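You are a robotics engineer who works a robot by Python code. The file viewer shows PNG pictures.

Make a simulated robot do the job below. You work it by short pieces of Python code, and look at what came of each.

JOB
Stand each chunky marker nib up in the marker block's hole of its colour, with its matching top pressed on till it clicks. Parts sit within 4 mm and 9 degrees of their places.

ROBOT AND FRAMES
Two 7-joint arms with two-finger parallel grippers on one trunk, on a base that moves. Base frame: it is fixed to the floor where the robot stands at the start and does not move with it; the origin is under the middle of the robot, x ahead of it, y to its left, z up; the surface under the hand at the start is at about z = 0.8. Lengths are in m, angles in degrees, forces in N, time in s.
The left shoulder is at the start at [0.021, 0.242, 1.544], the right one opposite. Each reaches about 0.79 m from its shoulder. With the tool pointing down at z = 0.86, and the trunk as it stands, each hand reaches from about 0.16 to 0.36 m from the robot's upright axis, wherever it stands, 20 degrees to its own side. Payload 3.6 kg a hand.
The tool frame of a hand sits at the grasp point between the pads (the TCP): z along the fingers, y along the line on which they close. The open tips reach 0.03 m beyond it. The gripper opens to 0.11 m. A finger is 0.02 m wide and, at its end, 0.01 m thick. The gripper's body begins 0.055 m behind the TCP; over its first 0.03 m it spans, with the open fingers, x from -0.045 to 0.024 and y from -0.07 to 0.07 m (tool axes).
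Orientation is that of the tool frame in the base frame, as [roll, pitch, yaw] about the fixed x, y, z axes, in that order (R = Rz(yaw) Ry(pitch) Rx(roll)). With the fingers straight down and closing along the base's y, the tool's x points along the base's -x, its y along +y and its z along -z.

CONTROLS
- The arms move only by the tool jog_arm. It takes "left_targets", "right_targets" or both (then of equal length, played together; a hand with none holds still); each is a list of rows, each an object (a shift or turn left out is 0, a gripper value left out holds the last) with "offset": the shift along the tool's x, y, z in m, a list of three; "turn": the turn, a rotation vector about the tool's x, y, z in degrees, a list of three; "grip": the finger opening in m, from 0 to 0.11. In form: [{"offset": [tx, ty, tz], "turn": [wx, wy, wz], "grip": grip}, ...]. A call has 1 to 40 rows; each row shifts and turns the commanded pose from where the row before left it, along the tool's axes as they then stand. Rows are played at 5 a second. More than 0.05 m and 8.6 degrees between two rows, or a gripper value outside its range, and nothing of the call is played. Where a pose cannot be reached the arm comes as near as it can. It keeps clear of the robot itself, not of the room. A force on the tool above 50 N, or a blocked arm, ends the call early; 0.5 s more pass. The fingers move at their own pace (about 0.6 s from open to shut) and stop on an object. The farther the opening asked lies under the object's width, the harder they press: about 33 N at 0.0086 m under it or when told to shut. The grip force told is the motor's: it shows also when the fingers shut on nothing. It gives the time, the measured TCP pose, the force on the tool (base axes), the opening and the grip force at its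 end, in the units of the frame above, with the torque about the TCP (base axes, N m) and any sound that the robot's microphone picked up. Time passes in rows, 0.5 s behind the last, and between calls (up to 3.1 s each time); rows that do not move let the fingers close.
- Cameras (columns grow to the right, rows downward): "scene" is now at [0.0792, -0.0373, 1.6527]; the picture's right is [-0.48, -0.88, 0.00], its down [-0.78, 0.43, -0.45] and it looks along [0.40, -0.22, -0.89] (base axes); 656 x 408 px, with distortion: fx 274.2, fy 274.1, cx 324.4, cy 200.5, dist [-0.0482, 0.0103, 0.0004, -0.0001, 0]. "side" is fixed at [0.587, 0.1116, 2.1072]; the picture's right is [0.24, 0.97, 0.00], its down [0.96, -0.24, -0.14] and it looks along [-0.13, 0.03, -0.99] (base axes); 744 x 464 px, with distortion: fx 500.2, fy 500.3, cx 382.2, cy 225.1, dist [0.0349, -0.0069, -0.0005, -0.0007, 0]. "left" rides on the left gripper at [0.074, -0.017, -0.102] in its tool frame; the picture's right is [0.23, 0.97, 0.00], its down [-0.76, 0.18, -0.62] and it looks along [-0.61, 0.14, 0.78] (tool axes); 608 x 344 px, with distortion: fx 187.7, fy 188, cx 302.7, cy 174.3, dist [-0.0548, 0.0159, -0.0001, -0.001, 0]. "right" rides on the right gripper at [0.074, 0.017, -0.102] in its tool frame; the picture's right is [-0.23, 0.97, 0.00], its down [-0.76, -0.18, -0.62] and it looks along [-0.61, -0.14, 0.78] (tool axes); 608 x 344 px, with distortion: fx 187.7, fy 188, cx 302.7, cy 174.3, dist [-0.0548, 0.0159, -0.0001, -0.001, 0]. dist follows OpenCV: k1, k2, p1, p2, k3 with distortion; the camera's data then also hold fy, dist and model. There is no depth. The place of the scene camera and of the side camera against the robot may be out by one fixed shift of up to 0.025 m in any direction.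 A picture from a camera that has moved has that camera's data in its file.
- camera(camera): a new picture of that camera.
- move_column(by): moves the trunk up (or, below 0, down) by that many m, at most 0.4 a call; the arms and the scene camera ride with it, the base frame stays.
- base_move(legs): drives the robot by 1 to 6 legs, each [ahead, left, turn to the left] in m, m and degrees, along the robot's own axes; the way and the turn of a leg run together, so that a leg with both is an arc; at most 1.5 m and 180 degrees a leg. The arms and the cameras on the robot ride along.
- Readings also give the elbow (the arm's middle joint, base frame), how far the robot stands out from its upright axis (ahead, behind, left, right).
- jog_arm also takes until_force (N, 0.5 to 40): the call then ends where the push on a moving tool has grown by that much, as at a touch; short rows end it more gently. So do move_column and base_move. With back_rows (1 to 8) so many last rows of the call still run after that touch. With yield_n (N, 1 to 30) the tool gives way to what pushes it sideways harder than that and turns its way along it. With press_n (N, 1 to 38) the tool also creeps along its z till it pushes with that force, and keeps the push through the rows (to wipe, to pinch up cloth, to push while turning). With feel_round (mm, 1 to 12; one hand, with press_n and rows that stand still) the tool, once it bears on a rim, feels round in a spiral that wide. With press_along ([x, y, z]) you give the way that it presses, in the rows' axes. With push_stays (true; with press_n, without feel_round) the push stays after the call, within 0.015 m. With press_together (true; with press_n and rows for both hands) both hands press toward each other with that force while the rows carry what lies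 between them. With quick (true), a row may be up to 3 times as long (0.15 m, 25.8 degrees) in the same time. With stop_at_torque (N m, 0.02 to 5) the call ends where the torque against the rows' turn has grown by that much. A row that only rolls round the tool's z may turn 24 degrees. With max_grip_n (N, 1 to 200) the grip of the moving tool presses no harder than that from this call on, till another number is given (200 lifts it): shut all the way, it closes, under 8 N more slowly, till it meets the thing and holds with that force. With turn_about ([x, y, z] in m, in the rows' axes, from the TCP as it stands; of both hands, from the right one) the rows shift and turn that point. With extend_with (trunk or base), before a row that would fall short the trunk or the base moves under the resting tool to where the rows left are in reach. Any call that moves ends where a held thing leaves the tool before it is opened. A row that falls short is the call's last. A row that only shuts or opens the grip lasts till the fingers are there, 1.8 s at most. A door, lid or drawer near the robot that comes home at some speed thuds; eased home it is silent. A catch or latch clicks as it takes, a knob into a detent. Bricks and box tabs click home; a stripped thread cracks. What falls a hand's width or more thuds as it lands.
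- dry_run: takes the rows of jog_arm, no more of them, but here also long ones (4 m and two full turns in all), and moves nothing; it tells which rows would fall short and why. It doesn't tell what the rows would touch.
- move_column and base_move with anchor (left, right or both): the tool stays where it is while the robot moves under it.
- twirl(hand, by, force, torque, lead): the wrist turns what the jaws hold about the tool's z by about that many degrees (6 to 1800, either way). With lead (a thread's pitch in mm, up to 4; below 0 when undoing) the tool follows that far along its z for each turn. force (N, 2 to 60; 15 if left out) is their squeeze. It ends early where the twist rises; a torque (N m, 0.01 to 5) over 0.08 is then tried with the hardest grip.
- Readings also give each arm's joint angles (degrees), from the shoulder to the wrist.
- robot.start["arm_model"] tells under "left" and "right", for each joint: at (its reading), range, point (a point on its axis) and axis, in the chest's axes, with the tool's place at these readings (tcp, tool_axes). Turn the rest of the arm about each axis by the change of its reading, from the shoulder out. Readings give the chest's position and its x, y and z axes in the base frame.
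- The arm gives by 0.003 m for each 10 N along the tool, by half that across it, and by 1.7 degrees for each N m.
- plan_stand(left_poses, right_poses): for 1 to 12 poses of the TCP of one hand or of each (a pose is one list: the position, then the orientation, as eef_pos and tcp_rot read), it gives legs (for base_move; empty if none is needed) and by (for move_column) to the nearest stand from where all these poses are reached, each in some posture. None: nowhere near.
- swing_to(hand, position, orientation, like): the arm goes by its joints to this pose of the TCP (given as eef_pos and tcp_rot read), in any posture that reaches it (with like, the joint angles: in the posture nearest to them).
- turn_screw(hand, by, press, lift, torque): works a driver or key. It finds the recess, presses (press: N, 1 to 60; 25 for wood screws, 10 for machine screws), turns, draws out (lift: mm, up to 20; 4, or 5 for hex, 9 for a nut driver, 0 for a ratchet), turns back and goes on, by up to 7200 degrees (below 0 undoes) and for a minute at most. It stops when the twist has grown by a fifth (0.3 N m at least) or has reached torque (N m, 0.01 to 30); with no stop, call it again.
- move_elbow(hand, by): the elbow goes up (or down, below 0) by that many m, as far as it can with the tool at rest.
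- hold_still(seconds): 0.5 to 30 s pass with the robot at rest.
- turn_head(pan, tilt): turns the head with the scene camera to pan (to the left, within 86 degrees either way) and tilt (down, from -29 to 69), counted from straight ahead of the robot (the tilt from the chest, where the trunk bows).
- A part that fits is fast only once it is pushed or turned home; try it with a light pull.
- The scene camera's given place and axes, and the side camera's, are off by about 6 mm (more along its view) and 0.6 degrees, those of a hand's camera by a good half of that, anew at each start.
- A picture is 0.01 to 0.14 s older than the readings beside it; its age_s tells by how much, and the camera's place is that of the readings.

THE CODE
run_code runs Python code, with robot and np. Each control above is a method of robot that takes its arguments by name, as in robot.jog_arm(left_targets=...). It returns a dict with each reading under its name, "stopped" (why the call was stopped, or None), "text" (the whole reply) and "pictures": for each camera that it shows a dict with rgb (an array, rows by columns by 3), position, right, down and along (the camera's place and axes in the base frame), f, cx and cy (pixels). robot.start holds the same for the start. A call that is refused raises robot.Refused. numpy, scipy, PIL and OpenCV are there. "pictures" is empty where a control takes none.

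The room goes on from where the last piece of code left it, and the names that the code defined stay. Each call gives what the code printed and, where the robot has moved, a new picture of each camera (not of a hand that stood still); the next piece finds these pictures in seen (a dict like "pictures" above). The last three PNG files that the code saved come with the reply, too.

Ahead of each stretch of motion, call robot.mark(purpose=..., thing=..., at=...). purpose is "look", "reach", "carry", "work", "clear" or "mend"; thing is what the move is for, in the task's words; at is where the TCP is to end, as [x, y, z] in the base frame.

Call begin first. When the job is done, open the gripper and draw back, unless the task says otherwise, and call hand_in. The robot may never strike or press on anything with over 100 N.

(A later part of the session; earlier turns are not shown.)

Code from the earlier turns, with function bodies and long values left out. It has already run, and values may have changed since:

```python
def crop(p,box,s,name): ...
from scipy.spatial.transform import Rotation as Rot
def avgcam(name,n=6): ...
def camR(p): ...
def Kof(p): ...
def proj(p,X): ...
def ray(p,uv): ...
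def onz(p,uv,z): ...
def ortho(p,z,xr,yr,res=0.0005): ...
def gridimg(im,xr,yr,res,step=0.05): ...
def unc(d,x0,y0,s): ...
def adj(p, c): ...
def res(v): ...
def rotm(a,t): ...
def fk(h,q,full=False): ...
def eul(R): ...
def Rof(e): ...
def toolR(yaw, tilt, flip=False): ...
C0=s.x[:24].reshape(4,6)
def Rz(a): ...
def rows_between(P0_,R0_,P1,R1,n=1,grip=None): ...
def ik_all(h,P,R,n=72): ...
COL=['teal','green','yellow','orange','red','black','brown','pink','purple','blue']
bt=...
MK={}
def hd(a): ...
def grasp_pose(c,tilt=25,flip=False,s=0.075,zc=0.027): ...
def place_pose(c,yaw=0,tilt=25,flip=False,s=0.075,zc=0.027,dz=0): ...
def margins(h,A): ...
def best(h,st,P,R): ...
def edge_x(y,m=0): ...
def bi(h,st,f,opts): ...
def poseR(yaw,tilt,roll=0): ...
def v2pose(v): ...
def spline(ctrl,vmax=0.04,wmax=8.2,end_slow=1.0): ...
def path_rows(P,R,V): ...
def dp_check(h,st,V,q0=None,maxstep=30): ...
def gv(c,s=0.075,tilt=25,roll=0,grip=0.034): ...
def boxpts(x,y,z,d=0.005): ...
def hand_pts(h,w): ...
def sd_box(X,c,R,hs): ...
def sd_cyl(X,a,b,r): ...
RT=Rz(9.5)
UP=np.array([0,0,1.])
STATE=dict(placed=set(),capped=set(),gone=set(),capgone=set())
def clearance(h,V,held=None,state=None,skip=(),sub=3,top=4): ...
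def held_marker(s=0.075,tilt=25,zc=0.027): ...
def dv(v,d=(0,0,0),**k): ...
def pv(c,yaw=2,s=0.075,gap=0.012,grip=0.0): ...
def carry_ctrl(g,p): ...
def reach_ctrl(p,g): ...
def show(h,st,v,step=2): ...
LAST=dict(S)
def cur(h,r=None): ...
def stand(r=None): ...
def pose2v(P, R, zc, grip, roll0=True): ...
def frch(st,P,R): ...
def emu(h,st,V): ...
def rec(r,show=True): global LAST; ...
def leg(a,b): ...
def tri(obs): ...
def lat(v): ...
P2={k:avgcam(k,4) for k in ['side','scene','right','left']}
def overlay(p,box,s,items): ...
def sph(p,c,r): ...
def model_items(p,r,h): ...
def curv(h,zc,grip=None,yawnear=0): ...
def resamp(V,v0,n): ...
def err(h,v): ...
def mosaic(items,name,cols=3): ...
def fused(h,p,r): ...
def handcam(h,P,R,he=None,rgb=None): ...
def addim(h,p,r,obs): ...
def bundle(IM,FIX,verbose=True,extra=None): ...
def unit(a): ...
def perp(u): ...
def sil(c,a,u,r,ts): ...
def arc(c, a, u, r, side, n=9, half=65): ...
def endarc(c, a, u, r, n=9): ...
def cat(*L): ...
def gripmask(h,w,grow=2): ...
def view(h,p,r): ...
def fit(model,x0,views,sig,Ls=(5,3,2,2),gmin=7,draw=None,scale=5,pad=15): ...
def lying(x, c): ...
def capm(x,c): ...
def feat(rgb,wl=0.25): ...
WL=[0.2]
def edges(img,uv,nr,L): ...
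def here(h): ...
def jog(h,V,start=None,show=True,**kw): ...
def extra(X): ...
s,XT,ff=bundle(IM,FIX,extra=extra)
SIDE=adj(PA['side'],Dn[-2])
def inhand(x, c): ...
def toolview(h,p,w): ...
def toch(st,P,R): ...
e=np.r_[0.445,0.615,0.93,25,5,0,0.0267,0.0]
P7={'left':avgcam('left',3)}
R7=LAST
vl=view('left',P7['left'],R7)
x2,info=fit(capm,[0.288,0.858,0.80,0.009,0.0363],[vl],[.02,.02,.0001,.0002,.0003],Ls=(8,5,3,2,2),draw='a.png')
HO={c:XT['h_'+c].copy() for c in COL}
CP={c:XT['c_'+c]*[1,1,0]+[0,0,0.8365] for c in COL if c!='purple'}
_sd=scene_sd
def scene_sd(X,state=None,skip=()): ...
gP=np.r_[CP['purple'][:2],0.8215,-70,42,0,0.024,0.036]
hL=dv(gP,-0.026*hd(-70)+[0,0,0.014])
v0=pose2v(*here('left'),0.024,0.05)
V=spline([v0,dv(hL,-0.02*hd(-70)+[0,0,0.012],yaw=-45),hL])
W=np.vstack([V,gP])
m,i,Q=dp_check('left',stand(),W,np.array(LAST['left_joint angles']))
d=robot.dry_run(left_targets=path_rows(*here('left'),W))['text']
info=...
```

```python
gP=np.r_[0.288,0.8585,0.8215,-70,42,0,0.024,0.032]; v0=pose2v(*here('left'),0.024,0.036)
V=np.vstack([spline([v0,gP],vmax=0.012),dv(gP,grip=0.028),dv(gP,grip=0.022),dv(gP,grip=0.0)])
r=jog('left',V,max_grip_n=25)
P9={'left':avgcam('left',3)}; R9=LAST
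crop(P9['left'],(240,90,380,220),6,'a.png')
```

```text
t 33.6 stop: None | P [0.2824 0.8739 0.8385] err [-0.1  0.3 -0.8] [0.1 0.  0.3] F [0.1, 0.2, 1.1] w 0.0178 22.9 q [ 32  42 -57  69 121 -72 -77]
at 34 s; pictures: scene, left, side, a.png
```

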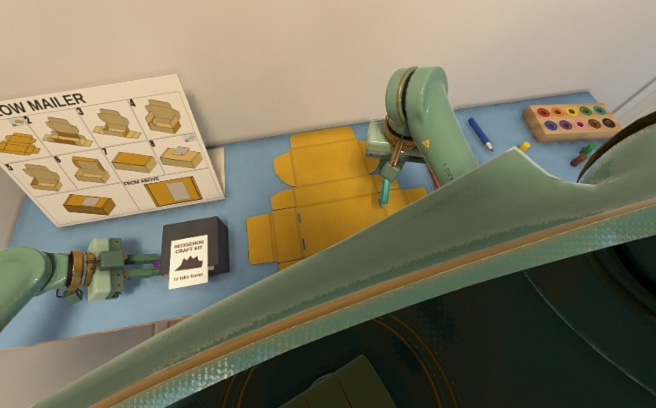

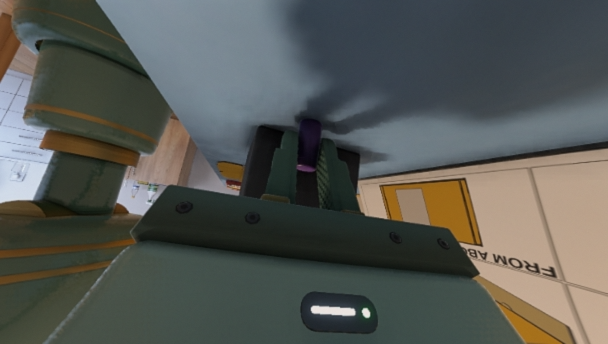

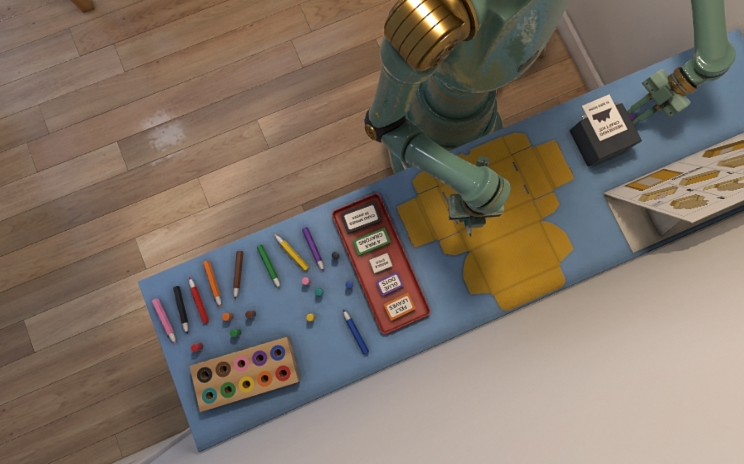

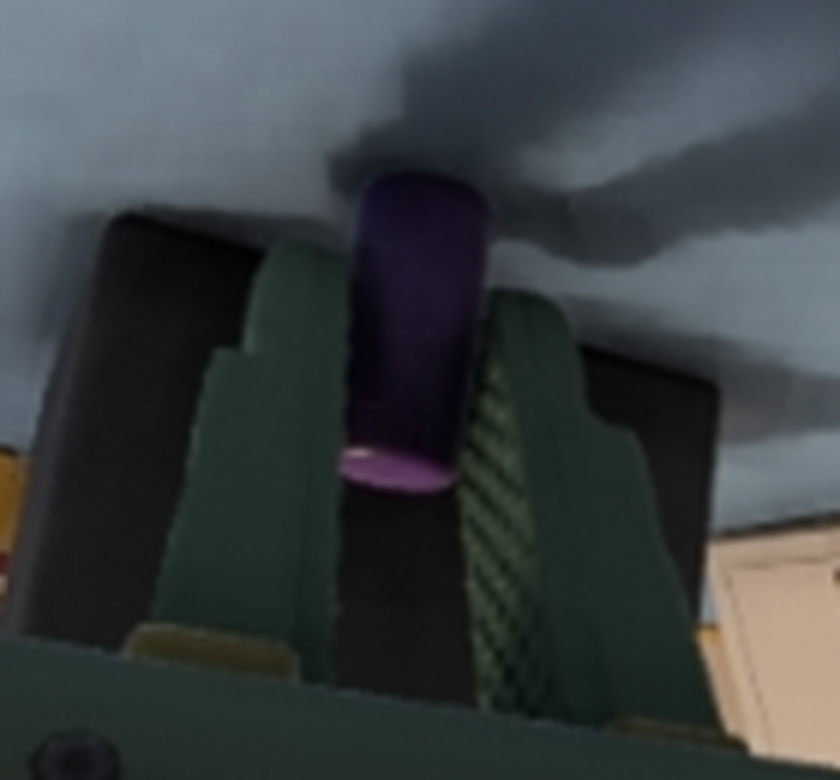

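```python
P1s=dict(SIDE); P1s['rgb']=P2['side']['rgb']
for c in COL[1:]:
    tip=XT['t_'+c]; b=onz(SIDE,bt[c],0.8074)[0] if c in bt else onz(SIDE,(305.6,227.6),0.8074)[0]
    d=tip-b; ps=np.degrees(np.arctan2(d[1],d[0])); b0=tip-0.122*hd(ps); b0[2]=0.8074
    xx,info=fit(lying,[*b0,np.radians(ps),0.0083,0.0935],[P1s],[.01,.01,.0001,.1,.001,.001],Ls=(3,2,2),gmin=5)
    MK[c]=dict(butt=xx[:3],psi=np.degrees(xx[3])); print(c,xx[:2],round(np.degrees(xx[3]),1),b0[:2],round(ps,1))
def gv(c,s=0.073,tilt=22,roll=0,grip=0.03):
    m=MK[c]; psi=m['psi'] if m['psi']>-90 else m['psi']+360; t=np.radians(tilt)
    return np.r_[m['butt']+s*hd(psi),psi,-tilt,roll,0.03-(0.0066-0.01*np.sin(t))/np.cos(t),grip]
def pv(c,yaw=2,s=0.073,gap=0.012,grip=0.0,tilt=22): return np.r_[HO[c]+[0,0,s+gap],yaw,90-tilt,0,gv('green',tilt=tilt)[6],grip]
def bestn(h,st,v):
    A=ik_all(h,*toch(st,*v2pose(v)),36); A=A[A[:,5]<0] if len(A) else A
    return int(margins(h,A).max()) if len(A) else -99
for y,hdg,z in [(-0.03,0,1.33),(-0.03,5,1.33),(-0.06,5,1.33),(-0.06,0,1.33),(0.0,5,1.33),(-0.04,3,1.29)]:
    st=(edge_x(y,0.196),y,hdg,z); print(np.round(st,3))
    print('  grasp r',[bestn('right',st,gv(c)) for c in COL[1:]],'place',[bestn('right',st,pv(c,gap=-0.035)) for c in COL])
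    print('  cap r',[max(bestn('right',st,np.r_[CP[c]-[0,0,.015],a,30,0,.022,0]) for a in [0,30,50]) for c in COL if c!='purple'],'press',[bestn('right',st,np.r_[HO[c]+[0,0,.08],2,30,0,.022,0]) for c in COL])
    print('  left: grasp',[bestn('left',st,gv(c)) for c in ['purple','blue']],'place',bestn('left',st,pv('blue',-50,gap=-0.035)),'press',[bestn('left',st,np.r_[HO[c]+[0,0,.08],-45,42,0,.024,0]) for c in ['purple','blue']])
```

```text
green [ 0.3761 -0.1567] 13.0 [ 0.3757 -0.1553] 12.1
yellow [ 0.4627 -0.0529] -150.9 [ 0.4631 -0.0541] -151.8
orange [ 0.3821 -0.296 ] 6.0 [ 0.3826 -0.2946] 5.5
red [ 0.5304 -0.3246] -170.8 [ 0.5305 -0.3266] -172.1
black [ 0.426  -0.3799] 2.1 [ 0.4254 -0.3795] 2.3
brown [ 0.3772 -0.2076] -17.4 [ 0.3763 -0.2074] -17.2
pink [ 0.4444 -0.4374] 14.2 [ 0.4451 -0.4358] 13.5
purple [ 0.3594 -0.0347] 10.5 [ 0.3584 -0.0313] 8.8
blue [0.7015 0.0448] -165.3 [0.7024 0.0436] -166.2
[ 0.122 -0.03   0.     1.33 ]
  grasp r [42, 33, 59, 34, 42, 60, 35, 23, 15] place [54, 56, 56, 52, 46, 57, 55, 54, 55, 50]
  cap r [45, 57, 47, 49, 59, 39, 49, 46, 32] press [58, 60, 59, 54, 48, 50, 48, 47, 48, 50]
  left: grasp [32, 29] place 26 press [15, 24]
[ 0.122 -0.03   5.     1.33 ]
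  grasp r [48, 30, 57, 32, 48, 55, 42, 29, 23] place [58, 60, 58, 56, 50, 53, 51, 51, 51, 53]
  cap r [50, 53, 53, 45, 58, 43, 45, 43, 37] press [57, 55, 55, 55, 55, 45, 43, 42, 43, 45]
  left: grasp [25, 22] place 19 press [7, 17]
[ 0.127 -0.06   5.     1.33 ]
  grasp r [43, 33, 56, 30, 52, 54, 46, 24, 17] place [60, 59, 57, 52, 48, 51, 50, 50, 52, 49]
  cap r [46, 51, 48, 43, 59, 37, 44, 44, 32] press [55, 54, 54, 55, 51, 43, 42, 42, 43, 46]
  left: grasp [31, 28] place 26 press [15, 23]
[ 0.127 -0.06   0.     1.33 ]
  grasp r [37, 35, 58, 32, 46, 57, 39, 17, 8] place [56, 57, 53, 48, 43, 55, 54, 54, 52, 46]
  cap r [41, 55, 42, 47, 58, 33, 48, 47, 27] press [60, 59, 57, 51, 44, 47, 46, 47, 48, 49]
  left: grasp [37, 35] place 32 press [21, 30]
[0.117 0.    5.    1.33 ]
  grasp r [52, 28, 59, 34, 44, 56, 36, 34, 28] place [55, 58, 60, 57, 54, 56, 53, 52, 51, 53]
  cap r [48, 56, 57, 48, 59, 43, 47, 42, 42] press [60, 58, 56, 56, 57, 48, 45, 44, 43, 44]
  left: grasp [19, 15] place 11 press [-99, 10]
[ 0.124 -0.04   3.     1.29 ]
  grasp r [47, 24, 51, 24, 55, 49, 50, 28, 22] place [55, 53, 53, 54, 52, 45, 43, 43, 44, 46]
  cap r [45, 46, 52, 38, 55, 40, 38, 40, 36] press [53, 52, 51, 52, 53, 41, 39, 39, 40, 42]
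  left: grasp [33, 31] place 29 press [15, 24]
at 34 s; pictures: none, as the robot has not moved
```

```python
Pg,Rg=fused('left',P9['left'],R9); PURPLE_IN=(Rg.T@(np.array([0.288,0.8585,0.80])-Pg),Rg.T@UP); print(PURPLE_IN)
v0=pose2v(*here('left'),0.024,0.0); e=np.r_[0.225,0.885,0.96,-25,42,0,0.024,0.0]
V=spline([v0,dv(v0,np.array([0,0,0.06])-0.012*hd(-70)),dv(e,(0.025,0,-0.02),yaw=-45),e])
m,i,Q=dp_check('left',stand(),V,np.array(LAST['left_joint angles'])); print(m,len(V),Q[-1,:7].round(),clearance('left',[dv(v,grip=0.018) for v in V],skip=('Cpurple',),top=2))
robot.mark(purpose='carry',thing='purple top',at=[float(a) for a in v2pose(e)[0]])
r=jog('left',V)
if r['stopped'] is None and r['left_gripper_width']>0.015:
    a=stand(); mid=(0.072,0.22,15); WST=(0.124,-0.04,3)
    robot.mark(purpose='carry',thing='teal marker and purple top',at=[0.435,-0.30,0.955])
    r=rec(robot.base_move(legs=[leg(a,mid),leg(mid,WST)]))
```

```text
(array([ 0.0142, -0.0002,  0.0395]), array([-0.667 ,  0.0002, -0.745 ]))
22.12659832097232 9 [  -9.   12.   22.  122.   91. -113.  -19.] [('fing', 'disp', np.float64(13.7), 0.0), ('fing', 'table', np.float64(20.1), 0.0)]
t 35.7 stop: None | P [0.2125 0.8904 0.9788] err [ 2.1 -1.4  1. ] [-0.  -0.1 -0.3] F [-0.2, -0.1, 0.0] w 0.0178 23.4 q [ 18  80 -55 122  77 -26 -10]
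t 40.1 stopped: None base [0.1254, -0.0491, 2.3] chest [0.1401, -0.0473, 1.3304]
  left [0.456, 0.2466, 0.9783] [179.9, 41.9, 129.4] F [0.1, 0.3, 0.4] w 0.0178 23.0 q [18.1, 80.1, -54.7, 122.3, 76.5, -26.3, -9.3]
  right [0.4411, -0.3368, 0.9558] [-179.9, 4.6, 145.1] F [0.8, 0.3, 0.1] w 0.0166 12.0 q [-3.6, 13.2, 2.8, 127.1, 122.1, 159.1, 152.4]
at 40 s; pictures: scene, right, left, side
```

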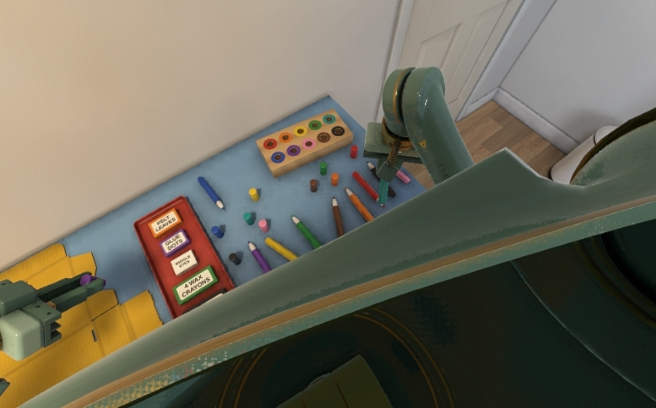

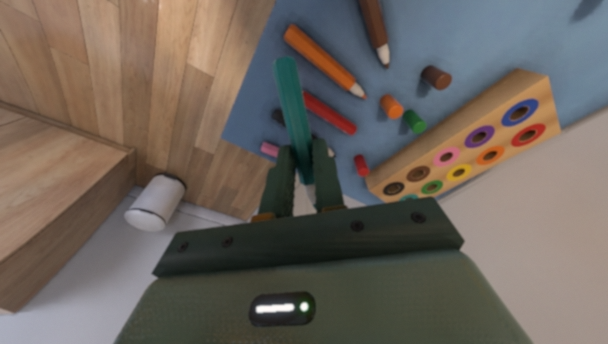

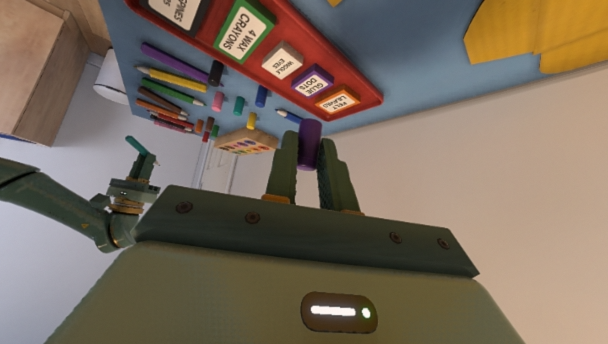

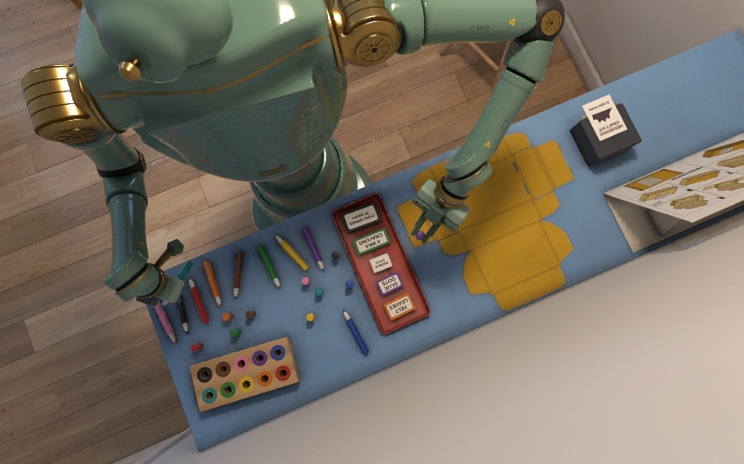

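```python
P10={k:avgcam(k,4) for k in ['right','left','scene','side']}; R10=LAST
GRID=dict(teal=(1,-2),green=(1,-1),yellow=(1,0),orange=(1,1),red=(1,2),black=(-1,-2),brown=(-1,-1),pink=(-1,0),purple=(-1,1),blue=(-1,2))
def holes(x): return {c:x[:3]+Rz(np.degrees(x[3]))@[g[0]*x[4]/2,g[1]*x[5],0] for c,g in GRID.items()}
def blockm(x,c,use=COL,inner=True):
    H=holes(x); L=[]
    for k in use:
        L.append(arc(c,H[k],UP,x[6],0,24))
        if inner: L.append(arc(c,H[k],UP,x[7],0,12))
    return cat(*L)
H=np.array([HO[c] for c in COL]); xb0=np.r_[H.mean(0),np.radians(2.3),0.0505,0.0447,0.0185,0.0095]
SV=dict(SIDE); SV['rgb']=P10['side']['rgb']
xs,info=fit(blockm,xb0,[SV],[.01,.01,.0001,.05,.002,.002,.002,.002],Ls=(2,1.5,1.5),gmin=5); print(xs,np.degrees(xs[3]),info)
vr=view('right',P10['right'],R10)
print(onz(vr,[(393,188.5),(519,113),(530,135)],0.84),HO['black'],HO['blue'],HO['red'])
x0=xs.copy(); x0[:2]+=(onz(vr,[(393,188.5),(519,113)],0.84).mean(0)-(HO['black']+HO['blue'])/2)[:2]
xr_,info=fit(blockm,x0,[vr],[.01,.01,.003,.05,.0005,.0005,.001,.001],Ls=(3,2,1.5,1.5),gmin=5,draw='a.png',scale=6); print(xr_,np.degrees(xr_[3]),info)
SC=adj(P10['scene'],C0[1]); x0=xs.copy(); x0[:2]+=(onz(SC,[(338,131),(278.5,157.5)],0.84).mean(0)-(HO['black']+HO['blue'])/2)[:2]
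xc_,info=fit(blockm,x0,[SC],[.01,.01,.003,.05,.0005,.0005,.001,.001],Ls=(2,1.5,1.5),gmin=5); print(xc_,np.degrees(xc_[3]),info)
```

```text
[ 0.6733 -0.2498  0.8398  0.0401  0.05    0.045   0.0176  0.0076] 2.297920888680783 {'n': 360, 'med': 0.17, 'sd': array([0.0001, 0.0001, 0.0001, 0.0013, 0.0002, 0.0001, 0.0001, 0.0001])}
[[ 0.6532 -0.3408  0.84  ]
 [ 0.6481 -0.1603  0.84  ]
 [ 0.7001 -0.1559  0.84  ]] [ 0.6514 -0.3404  0.8399] [ 0.6447 -0.1606  0.8398] [ 0.6943 -0.1585  0.8398]
[ 0.6756 -0.2499  0.84    0.0334  0.0499  0.0451  0.0174  0.0077] 1.911878800791414 {'n': 329, 'med': 0.18, 'sd': array([0.0021, 0.0002, 0.0015, 0.0017, 0.0004, 0.0003, 0.0001, 0.0001])}
[ 0.6776 -0.2483  0.8421  0.0388  0.0504  0.0454  0.0177  0.0073] 2.2246282642819755 {'n': 360, 'med': 0.15, 'sd': array([0.0044, 0.0016, 0.0055, 0.0018, 0.0005, 0.0004, 0.0002, 0.0002])}
at 40 s; pictures: a.png
```

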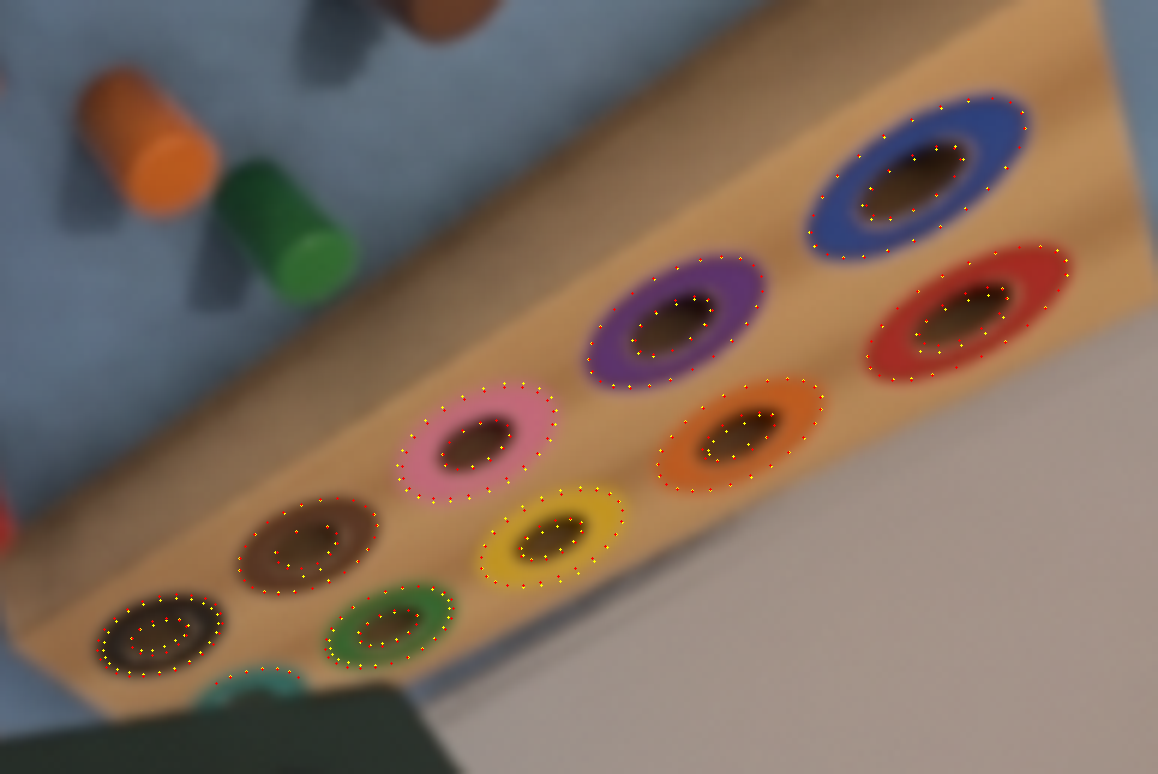

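```python
XBK=np.r_[0.6756,-0.2499,0.840,np.radians(2.05),0.050,0.045,0.0175,0.0085]; HO=holes(XBK)
sh=XBK[:3]-xs[:3]; sh[2]=0
for c in COL[1:]: MK[c]['butt']=MK[c]['butt']+sh
for c in COL:
    if c!='purple': CP[c]=CP[c]+sh
STATE['gone'].add('teal'); STATE['capgone'].add('purple')
def chest(r=None):
    r=r or LAST; return np.array(r['chest position']),np.array(r['chest axes']).T
xi,info=fit(inhand,[0,0.0267,np.radians(18),0,0.07,0.0082],[toolview('right',P10['right'],0.0168)],[.003,.0002,.002,.05,.01,.001],Ls=(3,2,2),gmin=5); print(xi,np.degrees(xi[2:4]),info)
pT=np.r_[HO['teal']+[-0.03,0,0.0702+0.03],2,72,0,0.0267,0.0]
A=ik_all('right',*toch(stand(),*v2pose(pT)),36); A=A[A[:,5]<0]; m=margins('right',A)
q0=np.array(LAST['right_joint angles']); cp,cR=chest()
for j in np.argsort(A[:,2]):
    if m[j]>35:
        tr=[fk('right',q0+(A[j,:7]-q0)*t) for t in np.linspace(0,1,21)]; V=np.array([pose2v(cp+cR@P,cR@R,0.0267,0.017) for P,R in tr])
        a,b=V[0,:3],V[-1,:3]; u=unit(b-a); d=V[:,:3]-a; dev=np.linalg.norm(d-np.outer(np.clip(d@u,0,np.linalg.norm(b-a)),u),axis=1).max()
        print(A[j,:7].round(),int(m[j]),'dev',round(dev,3),'zmin',V[:,2].min().round(3),'xmax',V[:,0].max().round(3),clearance('right',V,held_marker(0.07,18),sub=1,top=2))
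print(V[::2,:6].round(2))
```

```text
[-0.0001  0.0267  0.3142 -0.0023  0.0698  0.0082] [18.0044 -0.1326] {'n': 45, 'med': 0.16, 'sd': array([0.0003, 0.0002, 0.002 , 0.0062, 0.0002, 0.0001])}
[ 45.  55. -90.  97. -25. -58. 134.] 37 dev 0.368 zmin 0.909 xmax 0.67 [('held', 'block', np.float64(7.4), 19.0), ('held', 'table', np.float64(47.4), 19.0)]
[ 33.  54. -73.  97. -28. -52. 125.] 46 dev 0.342 zmin 0.922 xmax 0.67 [('held', 'block', np.float64(14.0), 19.0), ('held', 'table', np.float64(54.0), 19.0)]
[ 22.  51. -57.  97. -29. -46. 114.] 46 dev 0.325 zmin 0.929 xmax 0.67 [('held', 'block', np.float64(20.9), 19.0), ('cam', 'Corange', np.float64(55.7), 20.0)]
[ 13.  47. -44.  97. -29. -40. 103.] 46 dev 0.314 zmin 0.929 xmax 0.67 [('held', 'block', np.float64(28.7), 19.0), ('cam', 'Corange', np.float64(55.7), 20.0)]
[  7.  41. -33.  97. -28. -35.  90.] 46 dev 0.308 zmin 0.929 xmax 0.67 [('held', 'block', np.float64(29.6), 20.0), ('cam', 'Corange', np.float64(55.6), 20.0)]
[  3.  34. -23.  97. -23. -30.  75.] 46 dev 0.304 zmin 0.929 xmax 0.67 [('held', 'block', np.float64(29.6), 20.0), ('cam', 'Corange', np.float64(55.6), 20.0)]
[  0.  28. -15.  97. -14. -26.  56.] 46 dev 0.298 zmin 0.929 xmax 0.673 [('held', 'block', np.float64(29.6), 20.0), ('cam', 'Corange', np.float64(55.5), 20.0)]
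[ -1.  21.  -7.  97.  -2. -23.  35.] 43 dev 0.29 zmin 0.929 xmax 0.677 [('held', 'block', np.float64(29.6), 20.0), ('cam', 'Corange', np.float64(55.5), 20.0)]
[ -2.  13.  -0.  97.  13. -23.  12.] 36 dev 0.279 zmin 0.929 xmax 0.68 [('held', 'block', np.float64(29.6), 20.0), ('cam', 'Corange', np.float64(55.4), 20.0)]
[[   0.44   -0.34    0.93  -35.06    4.71   -0.02]
 [   0.47   -0.43    0.94  -20.03   17.05  -22.55]
 [   0.49   -0.49    0.99   -1.84   13.93  -50.51]
 [   0.51   -0.53    1.05   59.33  -40.11  -70.16]
 [   0.54   -0.53    1.11  120.24  -99.37  -49.06]
 [   0.57   -0.5     1.16  131.3  -114.11  -14.66]
 [   0.61   -0.45    1.18  129.67 -125.25   21.21]
 [   0.64   -0.39    1.16  110.86 -149.97   54.37]
 [   0.67   -0.34    1.1    39.6   132.9    63.01]
 [   0.68   -0.32    1.02    5.64   90.64   34.41]
 [   0.67   -0.34    0.94    1.95   71.99    0.03]]
at 40 s; pictures: none, as the robot has not moved
```

```python
outl=[]
for yaw in [0,15,30,40]:
  for back,upz in [(0.03,0.03),(0.04,0.07)]:
    pT=np.r_[HO['teal']-back*hd(yaw)+[0,0,0.07+upz],yaw,72,0,0.0267,0.0]
    A=ik_all('right',*toch(stand(),*v2pose(pT)),48); A=A[A[:,5]<0]; m=margins('right',A); o=[]
    for j in np.where(m>22)[0]:
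        tr=[fk('right',q0+(A[j,:7]-q0)*t) for t in np.linspace(0,1,21)]; Pp=np.array([cp+cR@P for P,R in tr])
        a,b=Pp[0],Pp[-1]; u=unit(b-a); d=Pp-a; dev=np.linalg.norm(d-np.outer(np.clip(d@u,0,np.linalg.norm(b-a)),u),axis=1).max()
        o.append((round(dev,3),round(np.linalg.norm(np.diff(Pp,axis=0),axis=1).sum(),2),int(m[j]),A[j,:7].round().astype(int).tolist(),Pp[:,0].max().round(3)))
    print(yaw,back,upz,sorted(o)[:2])
```

```text
0 0.03 0.03 [(np.float64(0.236), np.float64(0.63), 23, [-1, 0, 11, 97, 29, -27, -15], np.float64(0.653)), (np.float64(0.241), np.float64(0.66), 28, [-2, 5, 6, 97, 20, -25, -1], np.float64(0.654))]
0 0.04 0.07 [(np.float64(0.238), np.float64(0.65), 22, [-2, 0, 12, 107, 27, -36, -8], np.float64(0.643)), (np.float64(0.241), np.float64(0.67), 28, [-3, 5, 7, 107, 20, -34, 3], np.float64(0.643))]
15 0.03 0.03 [(np.float64(0.213), np.float64(0.59), 44, [-1, 22, 0, 93, 62, -24, -30], np.float64(0.66)), (np.float64(0.214), np.float64(0.58), 39, [0, 16, 6, 93, 66, -30, -36], np.float64(0.66))]
15 0.04 0.07 [(np.float64(0.217), np.float64(0.61), 39, [-2, 17, 8, 102, 59, -37, -24], np.float64(0.649)), (np.float64(0.217), np.float64(0.62), 41, [-3, 22, 4, 102, 55, -31, -18], np.float64(0.648))]
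30 0.03 0.03 [(np.float64(0.115), np.float64(0.41), 32, [9, 46, -24, 83, 132, -18, -82], np.float64(0.682)), (np.float64(0.138), np.float64(0.46), 44, [7, 41, -17, 83, 120, -23, -72], np.float64(0.683))]
30 0.04 0.07 [(np.float64(0.116), np.float64(0.44), 39, [7, 53, -25, 92, 125, -13, -70], np.float64(0.674)), (np.float64(0.14), np.float64(0.48), 52, [4, 49, -17, 92, 112, -19, -59], np.float64(0.673))]
40 0.03 0.03 [(np.float64(0.114), np.float64(0.45), 27, [13, 43, -20, 73, 137, -40, -81], np.float64(0.703)), (np.float64(0.133), np.float64(0.48), 35, [12, 39, -13, 73, 129, -44, -76], np.float64(0.703))]
40 0.04 0.07 [(np.float64(0.106), np.float64(0.45), 27, [11, 50, -21, 82, 137, -35, -76], np.float64(0.694)), (np.float64(0.124), np.float64(0.48), 35, [9, 46, -14, 82, 128, -40, -69], np.float64(0.693))]
at 40 s; pictures: none, as the robot has not moved
```

```python
yaw=35; pT=np.r_[HO['teal']-0.025*hd(yaw)+[0,0,0.07+0.045],yaw,72,0,0.0267,0.0]
A=ik_all('right',*toch(stand(),*v2pose(pT)),72); A=A[A[:,5]<0]; m=margins('right',A); j=np.abs(A[:,1]-42).argmin() if False else np.where(A[:,2]>-40,np.abs(A[:,1]-42),99).argmin()
tr=[fk('right',q0+(A[j,:7]-q0)*t) for t in np.linspace(0,1,21)]; V=np.array([pose2v(cp+cR@P,cR@R,0.0267,0.017) for P,R in tr])
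cl=clearance('right',V,held_marker(0.07,18),sub=1,top=3); print(A[j,:7].round(),m[j],cl); print(V[::4,:3].round(3))
print(clearance('right',[dv(pT,grip=.017),np.r_[HO['teal']+[0,0,.08],pT[3:7],.017],np.r_[HO['teal']+[0,0,.035],pT[3:7],.03]],top=4))
P,R=v2pose(pT)
if cl[0][2]>15:
    robot.mark(purpose='carry',thing='teal marker',at=[float(a) for a in P])
    try: r=rec(robot.swing_to(hand='right',position=[float(a) for a in P],orientation=[float(a) for a in eul(R)],like=[float(a) for a in A[j,:7]]))
    except robot.Refused as e: print('refused',e)
```

```text
[  9.  41. -15.  81. 121. -33. -70.] 42.675924174794716 [('held', 'block', np.float64(44.6), 20.0), ('held', 'wall', np.float64(70.2), 15.0), ('held', 'Mred', np.float64(71.8), 1.0)]
[[ 0.442 -0.338  0.929]
 [ 0.519 -0.457  0.946]
 [ 0.614 -0.504  1.005]
 [ 0.692 -0.471  1.046]
 [ 0.721 -0.4    1.028]
 [ 0.68  -0.353  0.955]]
[('cam', 'Mpink', np.float64(2.9), 2.0), ('cam', 'table', np.float64(16.6), 2.0), ('cam', 'Mblack', np.float64(17.3), 2.0), ('fing', 'block', np.float64(24.5), 2.0)]
refused it found no way there; nothing moved
at 40 s; pictures: scene, side
```

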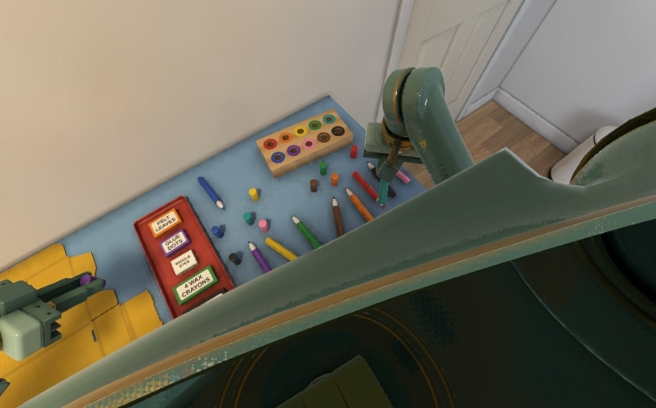

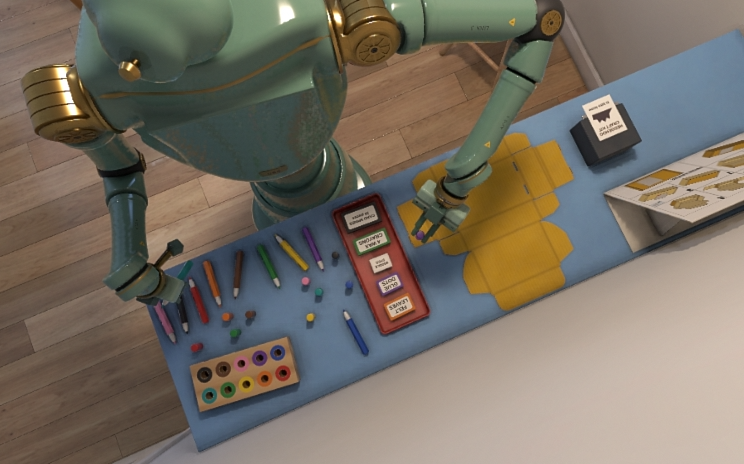

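```python
def devof(qa,qb):
    Pp=np.array([cp+cR@fk('right',qa+(qb-qa)*t)[0] for t in np.linspace(0,1,21)]); a,b=Pp[0],Pp[-1]; u=unit(b-a); d=Pp-a
    return np.linalg.norm(d-np.outer(np.clip(d@u,0,np.linalg.norm(b-a)),u),axis=1).max(),Pp[:,2].min()-min(a[2],b[2]),np.linalg.norm(np.diff(Pp,axis=0),axis=1).sum()
print(devof(q0,A[j,:7]))
v0=pose2v(*here('right'),0.0267,0.0)
for e in [np.r_[0.58,-0.35,0.97,0,40,0,0.0267,0],np.r_[0.62,-0.35,0.97,20,45,0,0.0267,0],np.r_[0.64,-0.35,0.97,35,55,0,0.0267,0],np.r_[0.66,-0.36,0.965,35,72,0,0.0267,0],np.r_[0.66,-0.36,0.965,45,72,0,0.0267,0]]:
    V=spline([v0,e]); m_,i,Q=dp_check('right',stand(),V,q0)
    print(e[:5],m_,i,None if Q is None else Q[-1,:7].round(),robot.dry_run(right_targets=path_rows(*here('right'),V))['text'])
    B=ik_all('right',*toch(stand(),*v2pose(e)),24); B=B[B[:,5]>0]; print(B[np.argsort(B[:,2])][4:11,:7].round())
```

```text
(np.float64(0.13905851527870908), np.float64(-0.003105462265559411), np.float64(0.4802095955010199))
[ 0.58 -0.35  0.97  0.   40.  ] 7.411967006452528 None [  1.  -6.  19. 123. 157.  98. 133.] every row is in reach
[[  -0.   44.  -15.  123.  175.   82. -166.]
 [  -3.   32.   -5.  123.  172.   87.  179.]
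 [  -4.   19.    3.  123.  167.   92.  163.]
 [  -2.    6.   11.  123.  162.   95.  148.]
 [   1.   -6.   19.  123.  157.   98.  133.]
 [   6.  -18.   28.  123.  152.   99.  119.]]
[ 0.62 -0.35  0.97 20.   45.  ] -4.031573145771063 None [ 13. -10.  33. 112. 168. 104.  98.] right hand would fall short: row 9, 10, 11 (row 9: the arm would meet the robot's body; short by 0.004 m and 2.0 degrees; another posture of the arm reaches the last pose; with extend_with the robot looks for a place from which the rows are in reach)
[[   3.   48.  -13.  112. -156.   60.  173.]
 [   0.   36.   -2.  112. -160.   70.  157.]
 [ -64.  146.    1.  112.  133.   44.  -29.]
 [   1.   24.    7.  112. -166.   79.  143.]
 [ -66.  134.   11.  112.  144.   36.  -47.]
 [   3.   12.   15.  112. -174.   89.  128.]
 [   7.    1.   24.  112.  178.   97.  113.]]
[ 0.64 -0.35  0.97 35.   55.  ] -8.225383884534649 None [ 27. -14.  53. 100. 167. 118.  61.] right hand would fall short: row 10, 11, 12, 13, 14 (row 10: the arm would meet the robot's body; short by 0.017 m and 7.0 degrees; another posture of the arm reaches the last pose; with extend_with the robot looks for a place from which the rows are in reach)
[[   4.   50.  -13.  100. -119.   42.  140.]
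 [   2.   39.   -2.  100. -127.   55.  130.]
 [   3.   28.    8.  100. -137.   68.  120.]
 [   6.   17.   17.  100. -147.   81.  109.]
 [  10.    7.   26.  100. -159.   93.   97.]
 [  15.   -2.   36.  100. -172.  104.   83.]
 [  23.  -11.   47.  100.  174.  114.   69.]]
[ 0.66  -0.36   0.965 35.    72.   ] -50.06041234906228 None [ 38. -15.  74.  87. 172. 120.  41.] right hand would fall short: row 8, 9, 10, 11, 12, 13, 14, 15 (row 8: the arm would meet the robot's body; short by 0.005 m and 2.0 degrees; another posture of the arm reaches the last pose; with extend_with the robot looks for a place from which the rows are in reach)
[[   5.   49.  -19.   87.  -62.   25.   91.]
 [   2.   39.   -5.   87.  -84.   37.   98.]
 [   2.   29.    6.   87. -101.   49.   97.]
 [   4.   20.   16.   87. -114.   62.   93.]
 [   8.   10.   26.   87. -128.   75.   86.]
 [  13.    2.   37.   87. -141.   87.   77.]
 [  20.   -5.   49.   87. -156.   99.   67.]]
[ 0.66  -0.36   0.965 45.    72.   ] -50.0603947925676 None [ 36.  -7.  67.  78. 173. 127.  38.] right hand would fall short: row 9, 10, 11, 12, 13, 14, 15, 16 (row 9: the arm would meet the robot's body; short by 0.015 m and 8.0 degrees; another posture of the arm reaches the last pose; with extend_with the robot looks for a place from which the rows are in reach)
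[[  12.   50.  -23.   78.  -58.   42.   77.]
 [   8.   41.   -8.   78.  -78.   51.   83.]
 [   8.   32.    4.   78.  -96.   62.   83.]
 [  10.   23.   15.   78. -111.   74.   81.]
 [  13.   15.   26.   78. -127.   86.   75.]
 [  18.    7.   37.   78. -143.   99.   67.]
 [  24.    0.   48.   78. -159.  111.   57.]]
at 40 s; pictures: scene, side
```

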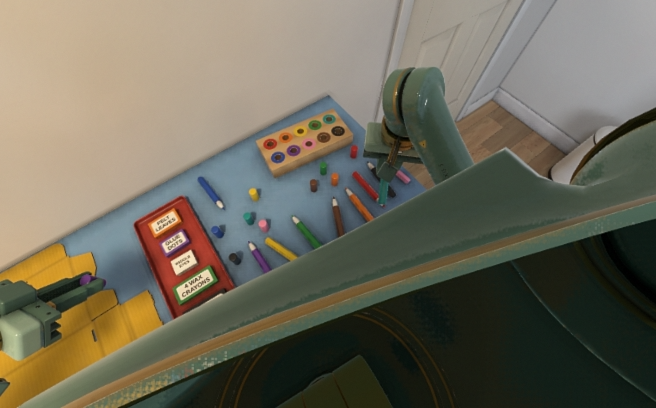

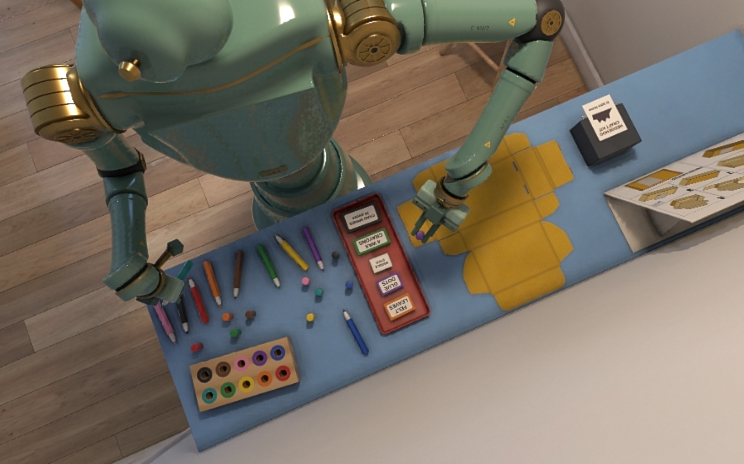

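```python
def try_swing(yaw,back,upz,q2):
    pT=np.r_[HO['teal']-back*hd(yaw)+[0,0,0.07+upz],yaw,72,0,0.0267,0.0]
    A=ik_all('right',*toch(stand(),*v2pose(pT)),72); A=A[A[:,5]<0]; j=np.where((A[:,2]>-45)&(A[:,0]>-20),np.abs(A[:,1]-q2),99).argmin(); q0=np.array(LAST['right_joint angles'])
    V=np.array([pose2v(cp+cR@P,cR@R,0.0267,0.017) for P,R in [fk('right',q0+(A[j,:7]-q0)*t) for t in np.linspace(0,1,21)]])
    cl=clearance('right',V,held_marker(0.07,18),sub=1,top=1); print(yaw,A[j,:7].round(),np.round(devof(q0,A[j,:7]),3),cl)
    if cl[0][2]<25: return False
    P,R=v2pose(pT); robot.mark(purpose='carry',thing='teal marker',at=[float(a) for a in P])
    try: rec(robot.swing_to(hand='right',position=[float(a) for a in P],orientation=[float(a) for a in eul(R)],like=[float(a) for a in A[j,:7]])); return True
    except robot.Refused as e: print('refused',e); return False
for a in [(35,0.04,0.07,48),(30,0.04,0.07,48),(40,0.04,0.07,46),(35,0.05,0.10,45),(25,0.04,0.07,38)]:
    if try_swing(*a): break
```

```text
35 [  6.  46. -14.  87. 121. -30. -65.] [ 0.133 -0.002  0.482] [('held', 'block', np.float64(69.6), 20.0)]
refused it found no way there; nothing moved
30 [  4.  49. -17.  92. 112. -19. -59.] [ 0.14  -0.001  0.485] [('held', 'block', np.float64(69.6), 20.0)]
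refused it found no way there; nothing moved
40 [ 10.  47. -16.  82. 131. -38. -71.] [ 0.119 -0.002  0.472] [('held', 'block', np.float64(69.6), 20.0)]
refused it found no way there; nothing moved
35 [  2.  45.  -5.  94. 111. -36. -52.] [ 0.146 -0.     0.529] [('held', 'Mred', np.float64(74.5), 1.0)]
refused it found no way there; nothing moved
25 [ -0.  37.  -5.  96.  84. -26. -38.] [ 0.182 -0.001  0.561] [('held', 'block', np.float64(69.5), 20.0)]
refused it found no way there; nothing moved
at 40 s; pictures: scene, side
```

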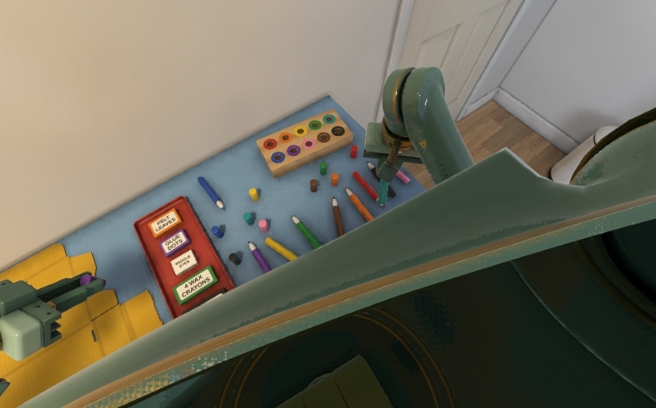

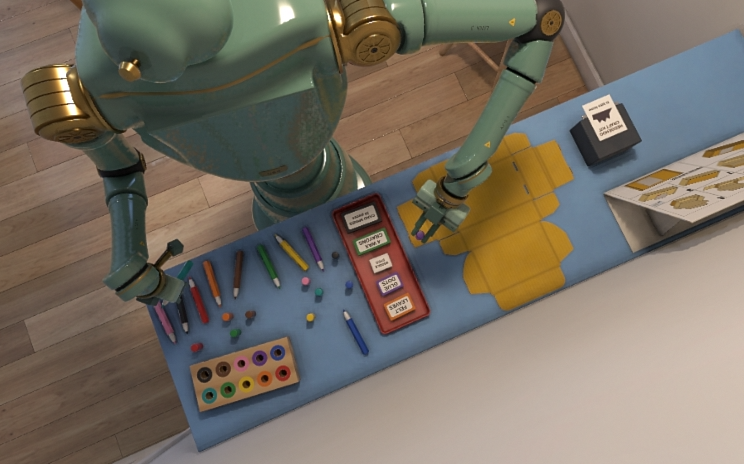

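```python
q0=np.array(LAST['right_joint angles']); qt=np.array([6,46,-14,87,121,-30,-65.])
for x_,y_,z_ in [(0.56,-0.38,0.95),(0.60,-0.40,0.95),(0.60,-0.36,0.96)]:
  for yaw,tilt in [(-10,30),(-20,35),(-10,45),(-20,50),(0,30)]:
    e=np.r_[x_,y_,z_,yaw,tilt,0,0.0267,0]; B=ik_all('right',*toch(stand(),*v2pose(e)),48); B=B[(B[:,5]>0)&(B[:,4]>0)&(B[:,6]>0)&(np.abs(B[:,2])<40)&(B[:,0]>-40)]
    if not len(B): continue
    m=margins('right',B); j=m.argmax(); print(e[:5],int(m[j]),B[j,:7].round(),np.round(devof(B[j,:7],qt),3))
```

```text
[  0.56  -0.38   0.95 -10.    30.  ] 18 [  4.  -4.  20. 121. 144. 110. 136.] [0.134 0.    0.396]
[  0.56  -0.38   0.95 -20.    35.  ] 14 [ -1.  -1.  13. 122. 143. 101. 157.] [0.106 0.    0.335]
[  0.56  -0.38   0.95 -10.    45.  ] 2 [ -9.  -0.  15. 124. 161.  80. 155.] [0.085 0.    0.292]
[  0.56  -0.38   0.95 -20.    50.  ] 0 [-11.  -3.  11. 124. 150.  71. 172.] [0.069 0.    0.251]
[ 0.56 -0.38  0.95  0.   30.  ] 14 [  7.  -8.  27. 120. 147. 113. 118.] [0.152 0.    0.44 ]
[  0.6   -0.4    0.95 -10.    30.  ] 17 [ 11.  -1.  21. 112. 146. 108. 136.] [0.156 0.    0.406]
[  0.6   -0.4    0.95 -20.    35.  ] 19 [  8.  -4.  18. 114. 143.  99. 151.] [0.136 0.    0.365]
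[  0.6   -0.4    0.95 -10.    45.  ] 2 [  1.  -3.  21. 116. 162.  81. 147.] [0.116 0.    0.326]
[  0.6   -0.4    0.95 -20.    50.  ] 1 [ -3.  -0.  13. 116. 152.  72. 171.] [0.087 0.    0.262]
[ 0.6  -0.4   0.95  0.   30.  ] 16 [ 13.  -4.  27. 111. 148. 111. 119.] [0.175 0.    0.449]
[  0.6   -0.36   0.96 -10.    30.  ] 21 [  9.   0.  12. 115. 143. 111. 144.] [0.132 0.    0.366]
[  0.6   -0.36   0.96 -20.    35.  ] 14 [  8.  -8.  14. 116. 136. 101. 152.] [0.121 0.    0.342]
[  0.6   -0.36   0.96 -10.    45.  ] 8 [ -1.  -1.  12. 119. 155.  83. 156.] [0.095 0.    0.281]
[  0.6   -0.36   0.96 -20.    50.  ] 0 [ -3.  -4.   8. 119. 145.  75. 173.] [0.08 0.   0.24]
[ 0.6  -0.36  0.96  0.   30.  ] 18 [ 11.  -3.  19. 114. 146. 113. 127.] [0.146 0.    0.402]
at 40 s; pictures: none, as the robot has not moved
```

```python
v0=pose2v(*here('right'),0.0267,0.0); e=np.r_[0.575,-0.36,0.96,-12,36,0,0.0267,0]
V=spline([v0,e]); print(clearance('right',[dv(v,grip=.017) for v in V],held_marker(0.07,18),top=2))
robot.mark(purpose='carry',thing='teal marker',at=[float(a) for a in v2pose(np.r_[HO['teal']+[0,0,0.035],35,72,0,0.0267,0])[0]])
r=jog('right',V); P11={'right':avgcam('right',3)}; R11=LAST; cp,cR=chest()
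for a in [(35,0.03,0.055,44),(35,0.04,0.07,48),(30,0.04,0.07,48),(25,0.04,0.07,38)]:
    if try_swing(*a): break
```

```text
[('held', 'Cred', np.float64(70.7), 7.0), ('held', 'Mred', np.float64(77.7), 3.0)]
t 42.0 stop: None | P [ 0.5578 -0.3553  0.9827] err [-1.8  1.4  1.1] [ 0.  -0.3 -0. ] F [0.4, -0.5, -0.3] w 0.0166 12.1 q [  2  -5  15 122 145 101 146]
35 [  9.  45. -17.  84. 124. -29. -70.] [0.113 0.    0.331] [('held', 'block', np.float64(54.9), 20.0)]
refused it found no way there; nothing moved
35 [  6.  47. -14.  87. 121. -30. -65.] [0.114 0.    0.343] [('held', 'block', np.float64(69.9), 20.0)]
refused it found no way there; nothing moved
30 [  4.  49. -17.  92. 112. -19. -59.] [0.119 0.    0.346] [('held', 'block', np.float64(70.0), 20.0)]
refused it found no way there; nothing moved
25 [ -1.  37.  -4.  96.  84. -26. -37.] [0.152 0.    0.414] [('held', 'block', np.float64(69.9), 20.0)]
refused it found no way there; nothing moved
at 42 s; pictures: scene, right, side
```

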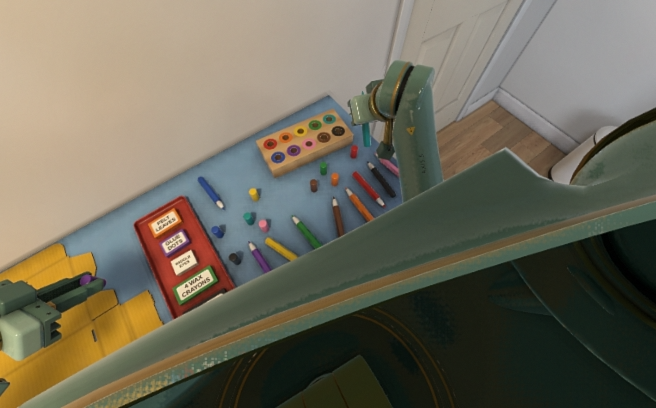

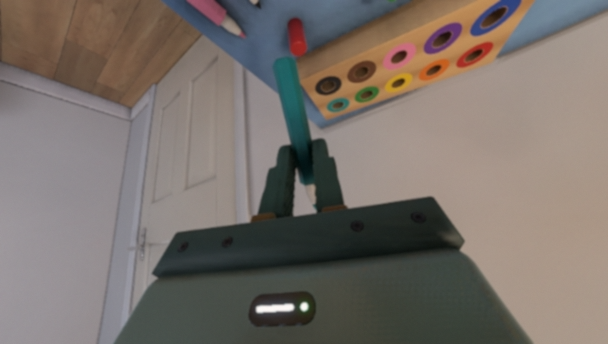

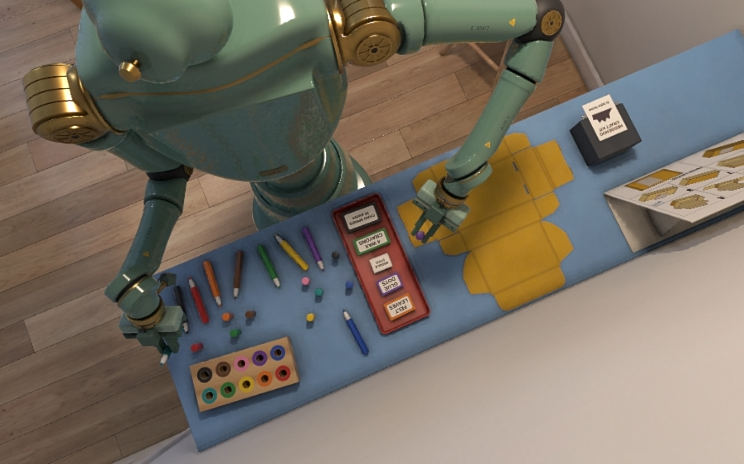

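```python
def rows_PR(P,R,L,grip=None):
    rows=[]
    for P1,R1 in L: rows+=rows_between(P,R,P1,R1,1,grip); P,R=P1,R1
    return rows
q0=np.array(LAST['right_joint angles']); qt=np.array([9,45,-17,84,124,-29,-70.])
L=[(cp+cR@P,cR@R) for P,R in [fk('right',q0+(qt-q0)*t) for t in np.linspace(0,1,36)[1:]]]
print(robot.dry_run(right_targets=rows_PR(*here('right'),L))['text'])
for a in [(35,0.06,0.10,46),(35,0.10,0.12,50)]:
    if try_swing(*a): break
```

```text
every row is in reach
35 [ -0.  45.  -3.  95. 112. -36. -53.] [0.121 0.    0.383] [('held', 'Cred', np.float64(71.5), 0.0)]
refused it found no way there; nothing moved
35 [-11.  51.   4. 101. 119. -35. -56.] [0.11  0.    0.371] [('held', 'Cred', np.float64(71.5), 0.0)]
refused it found no way there; nothing moved
at 42 s; pictures: scene, side
```

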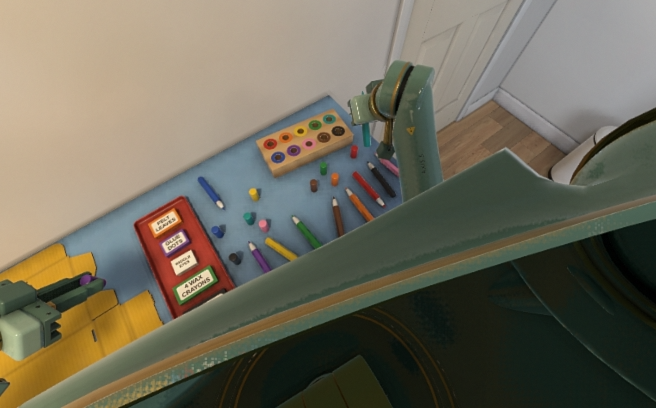

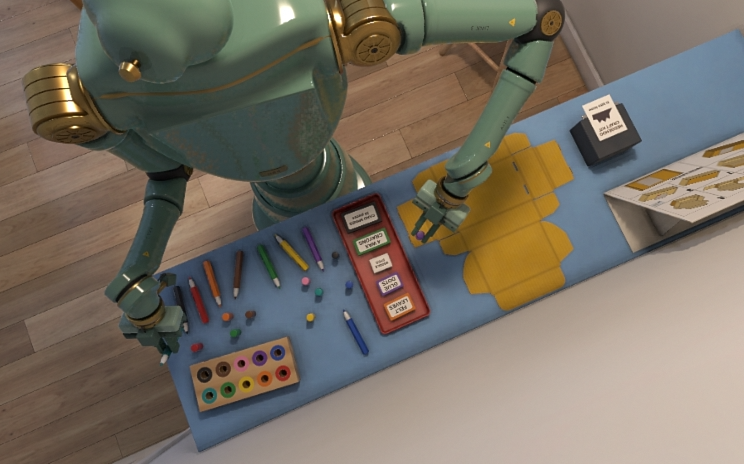

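```python
def jpath(qa,qb,n):
    Ls=[(cp+cR@P,cR@R) for P,R in [fk('right',qa+(qb-qa)*t) for t in np.linspace(0,1,301)]]
    Rr=Rot.from_matrix([b for a,b in Ls]); a=np.r_[0,np.cumsum(np.degrees((Rr[:-1].inv()*Rr[1:]).magnitude()))]
    i=np.arange(n); w=np.minimum(1,np.minimum((i+0.8)/2,(n-i-0.3)/2)); t=np.interp(np.cumsum(w)/w.sum()*a[-1],a,np.linspace(0,1,301))
    return [(cp+cR@P,cR@R) for P,R in [fk('right',qa+(qb-qa)*x) for x in t]],a[-1]
for yaw,q2 in [(35,45),(35,35),(25,38),(40,40)]:
    pT=np.r_[HO['teal']-0.02*hd(yaw)+[0,0,0.07+0.04],yaw,72,0,0.0267,0.0]
    A=ik_all('right',*toch(stand(),*v2pose(pT)),72); A=A[A[:,5]<0]; j=np.where((A[:,2]>-45)&(A[:,0]>-20),np.abs(A[:,1]-q2),99).argmin(); qt=A[j,:7]
    L,ang=jpath(q0,qt,38); rows=rows_PR(*here('right'),L)
    print(yaw,qt.round(),round(ang),max(np.linalg.norm(r['turn']) for r in rows).round(1))
    for t in (-150,150): print('   ',t,robot.dry_run(right_targets=rows+[{'turn':[0,0,t]}])['text'][:150])
```

```text
35 [ 13.  46. -25.  79. 136. -26. -81.] 374 10.2
    -150 every row is in reach
    150 every row is in reach
35 [  9.  35.  -7.  79. 113. -40. -65.] 370 10.1
    -150 every row is in reach
    150 every row is in reach
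25 [  5.  38. -14.  87.  95. -18. -50.] 365 10.0
    -150 every row is in reach
    150 every row is in reach
40 [ 13.  39. -13.  74. 125. -44. -72.] 373 10.2
    -150 every row is in reach
    150 every row is in reach
at 42 s; pictures: scene, side
```

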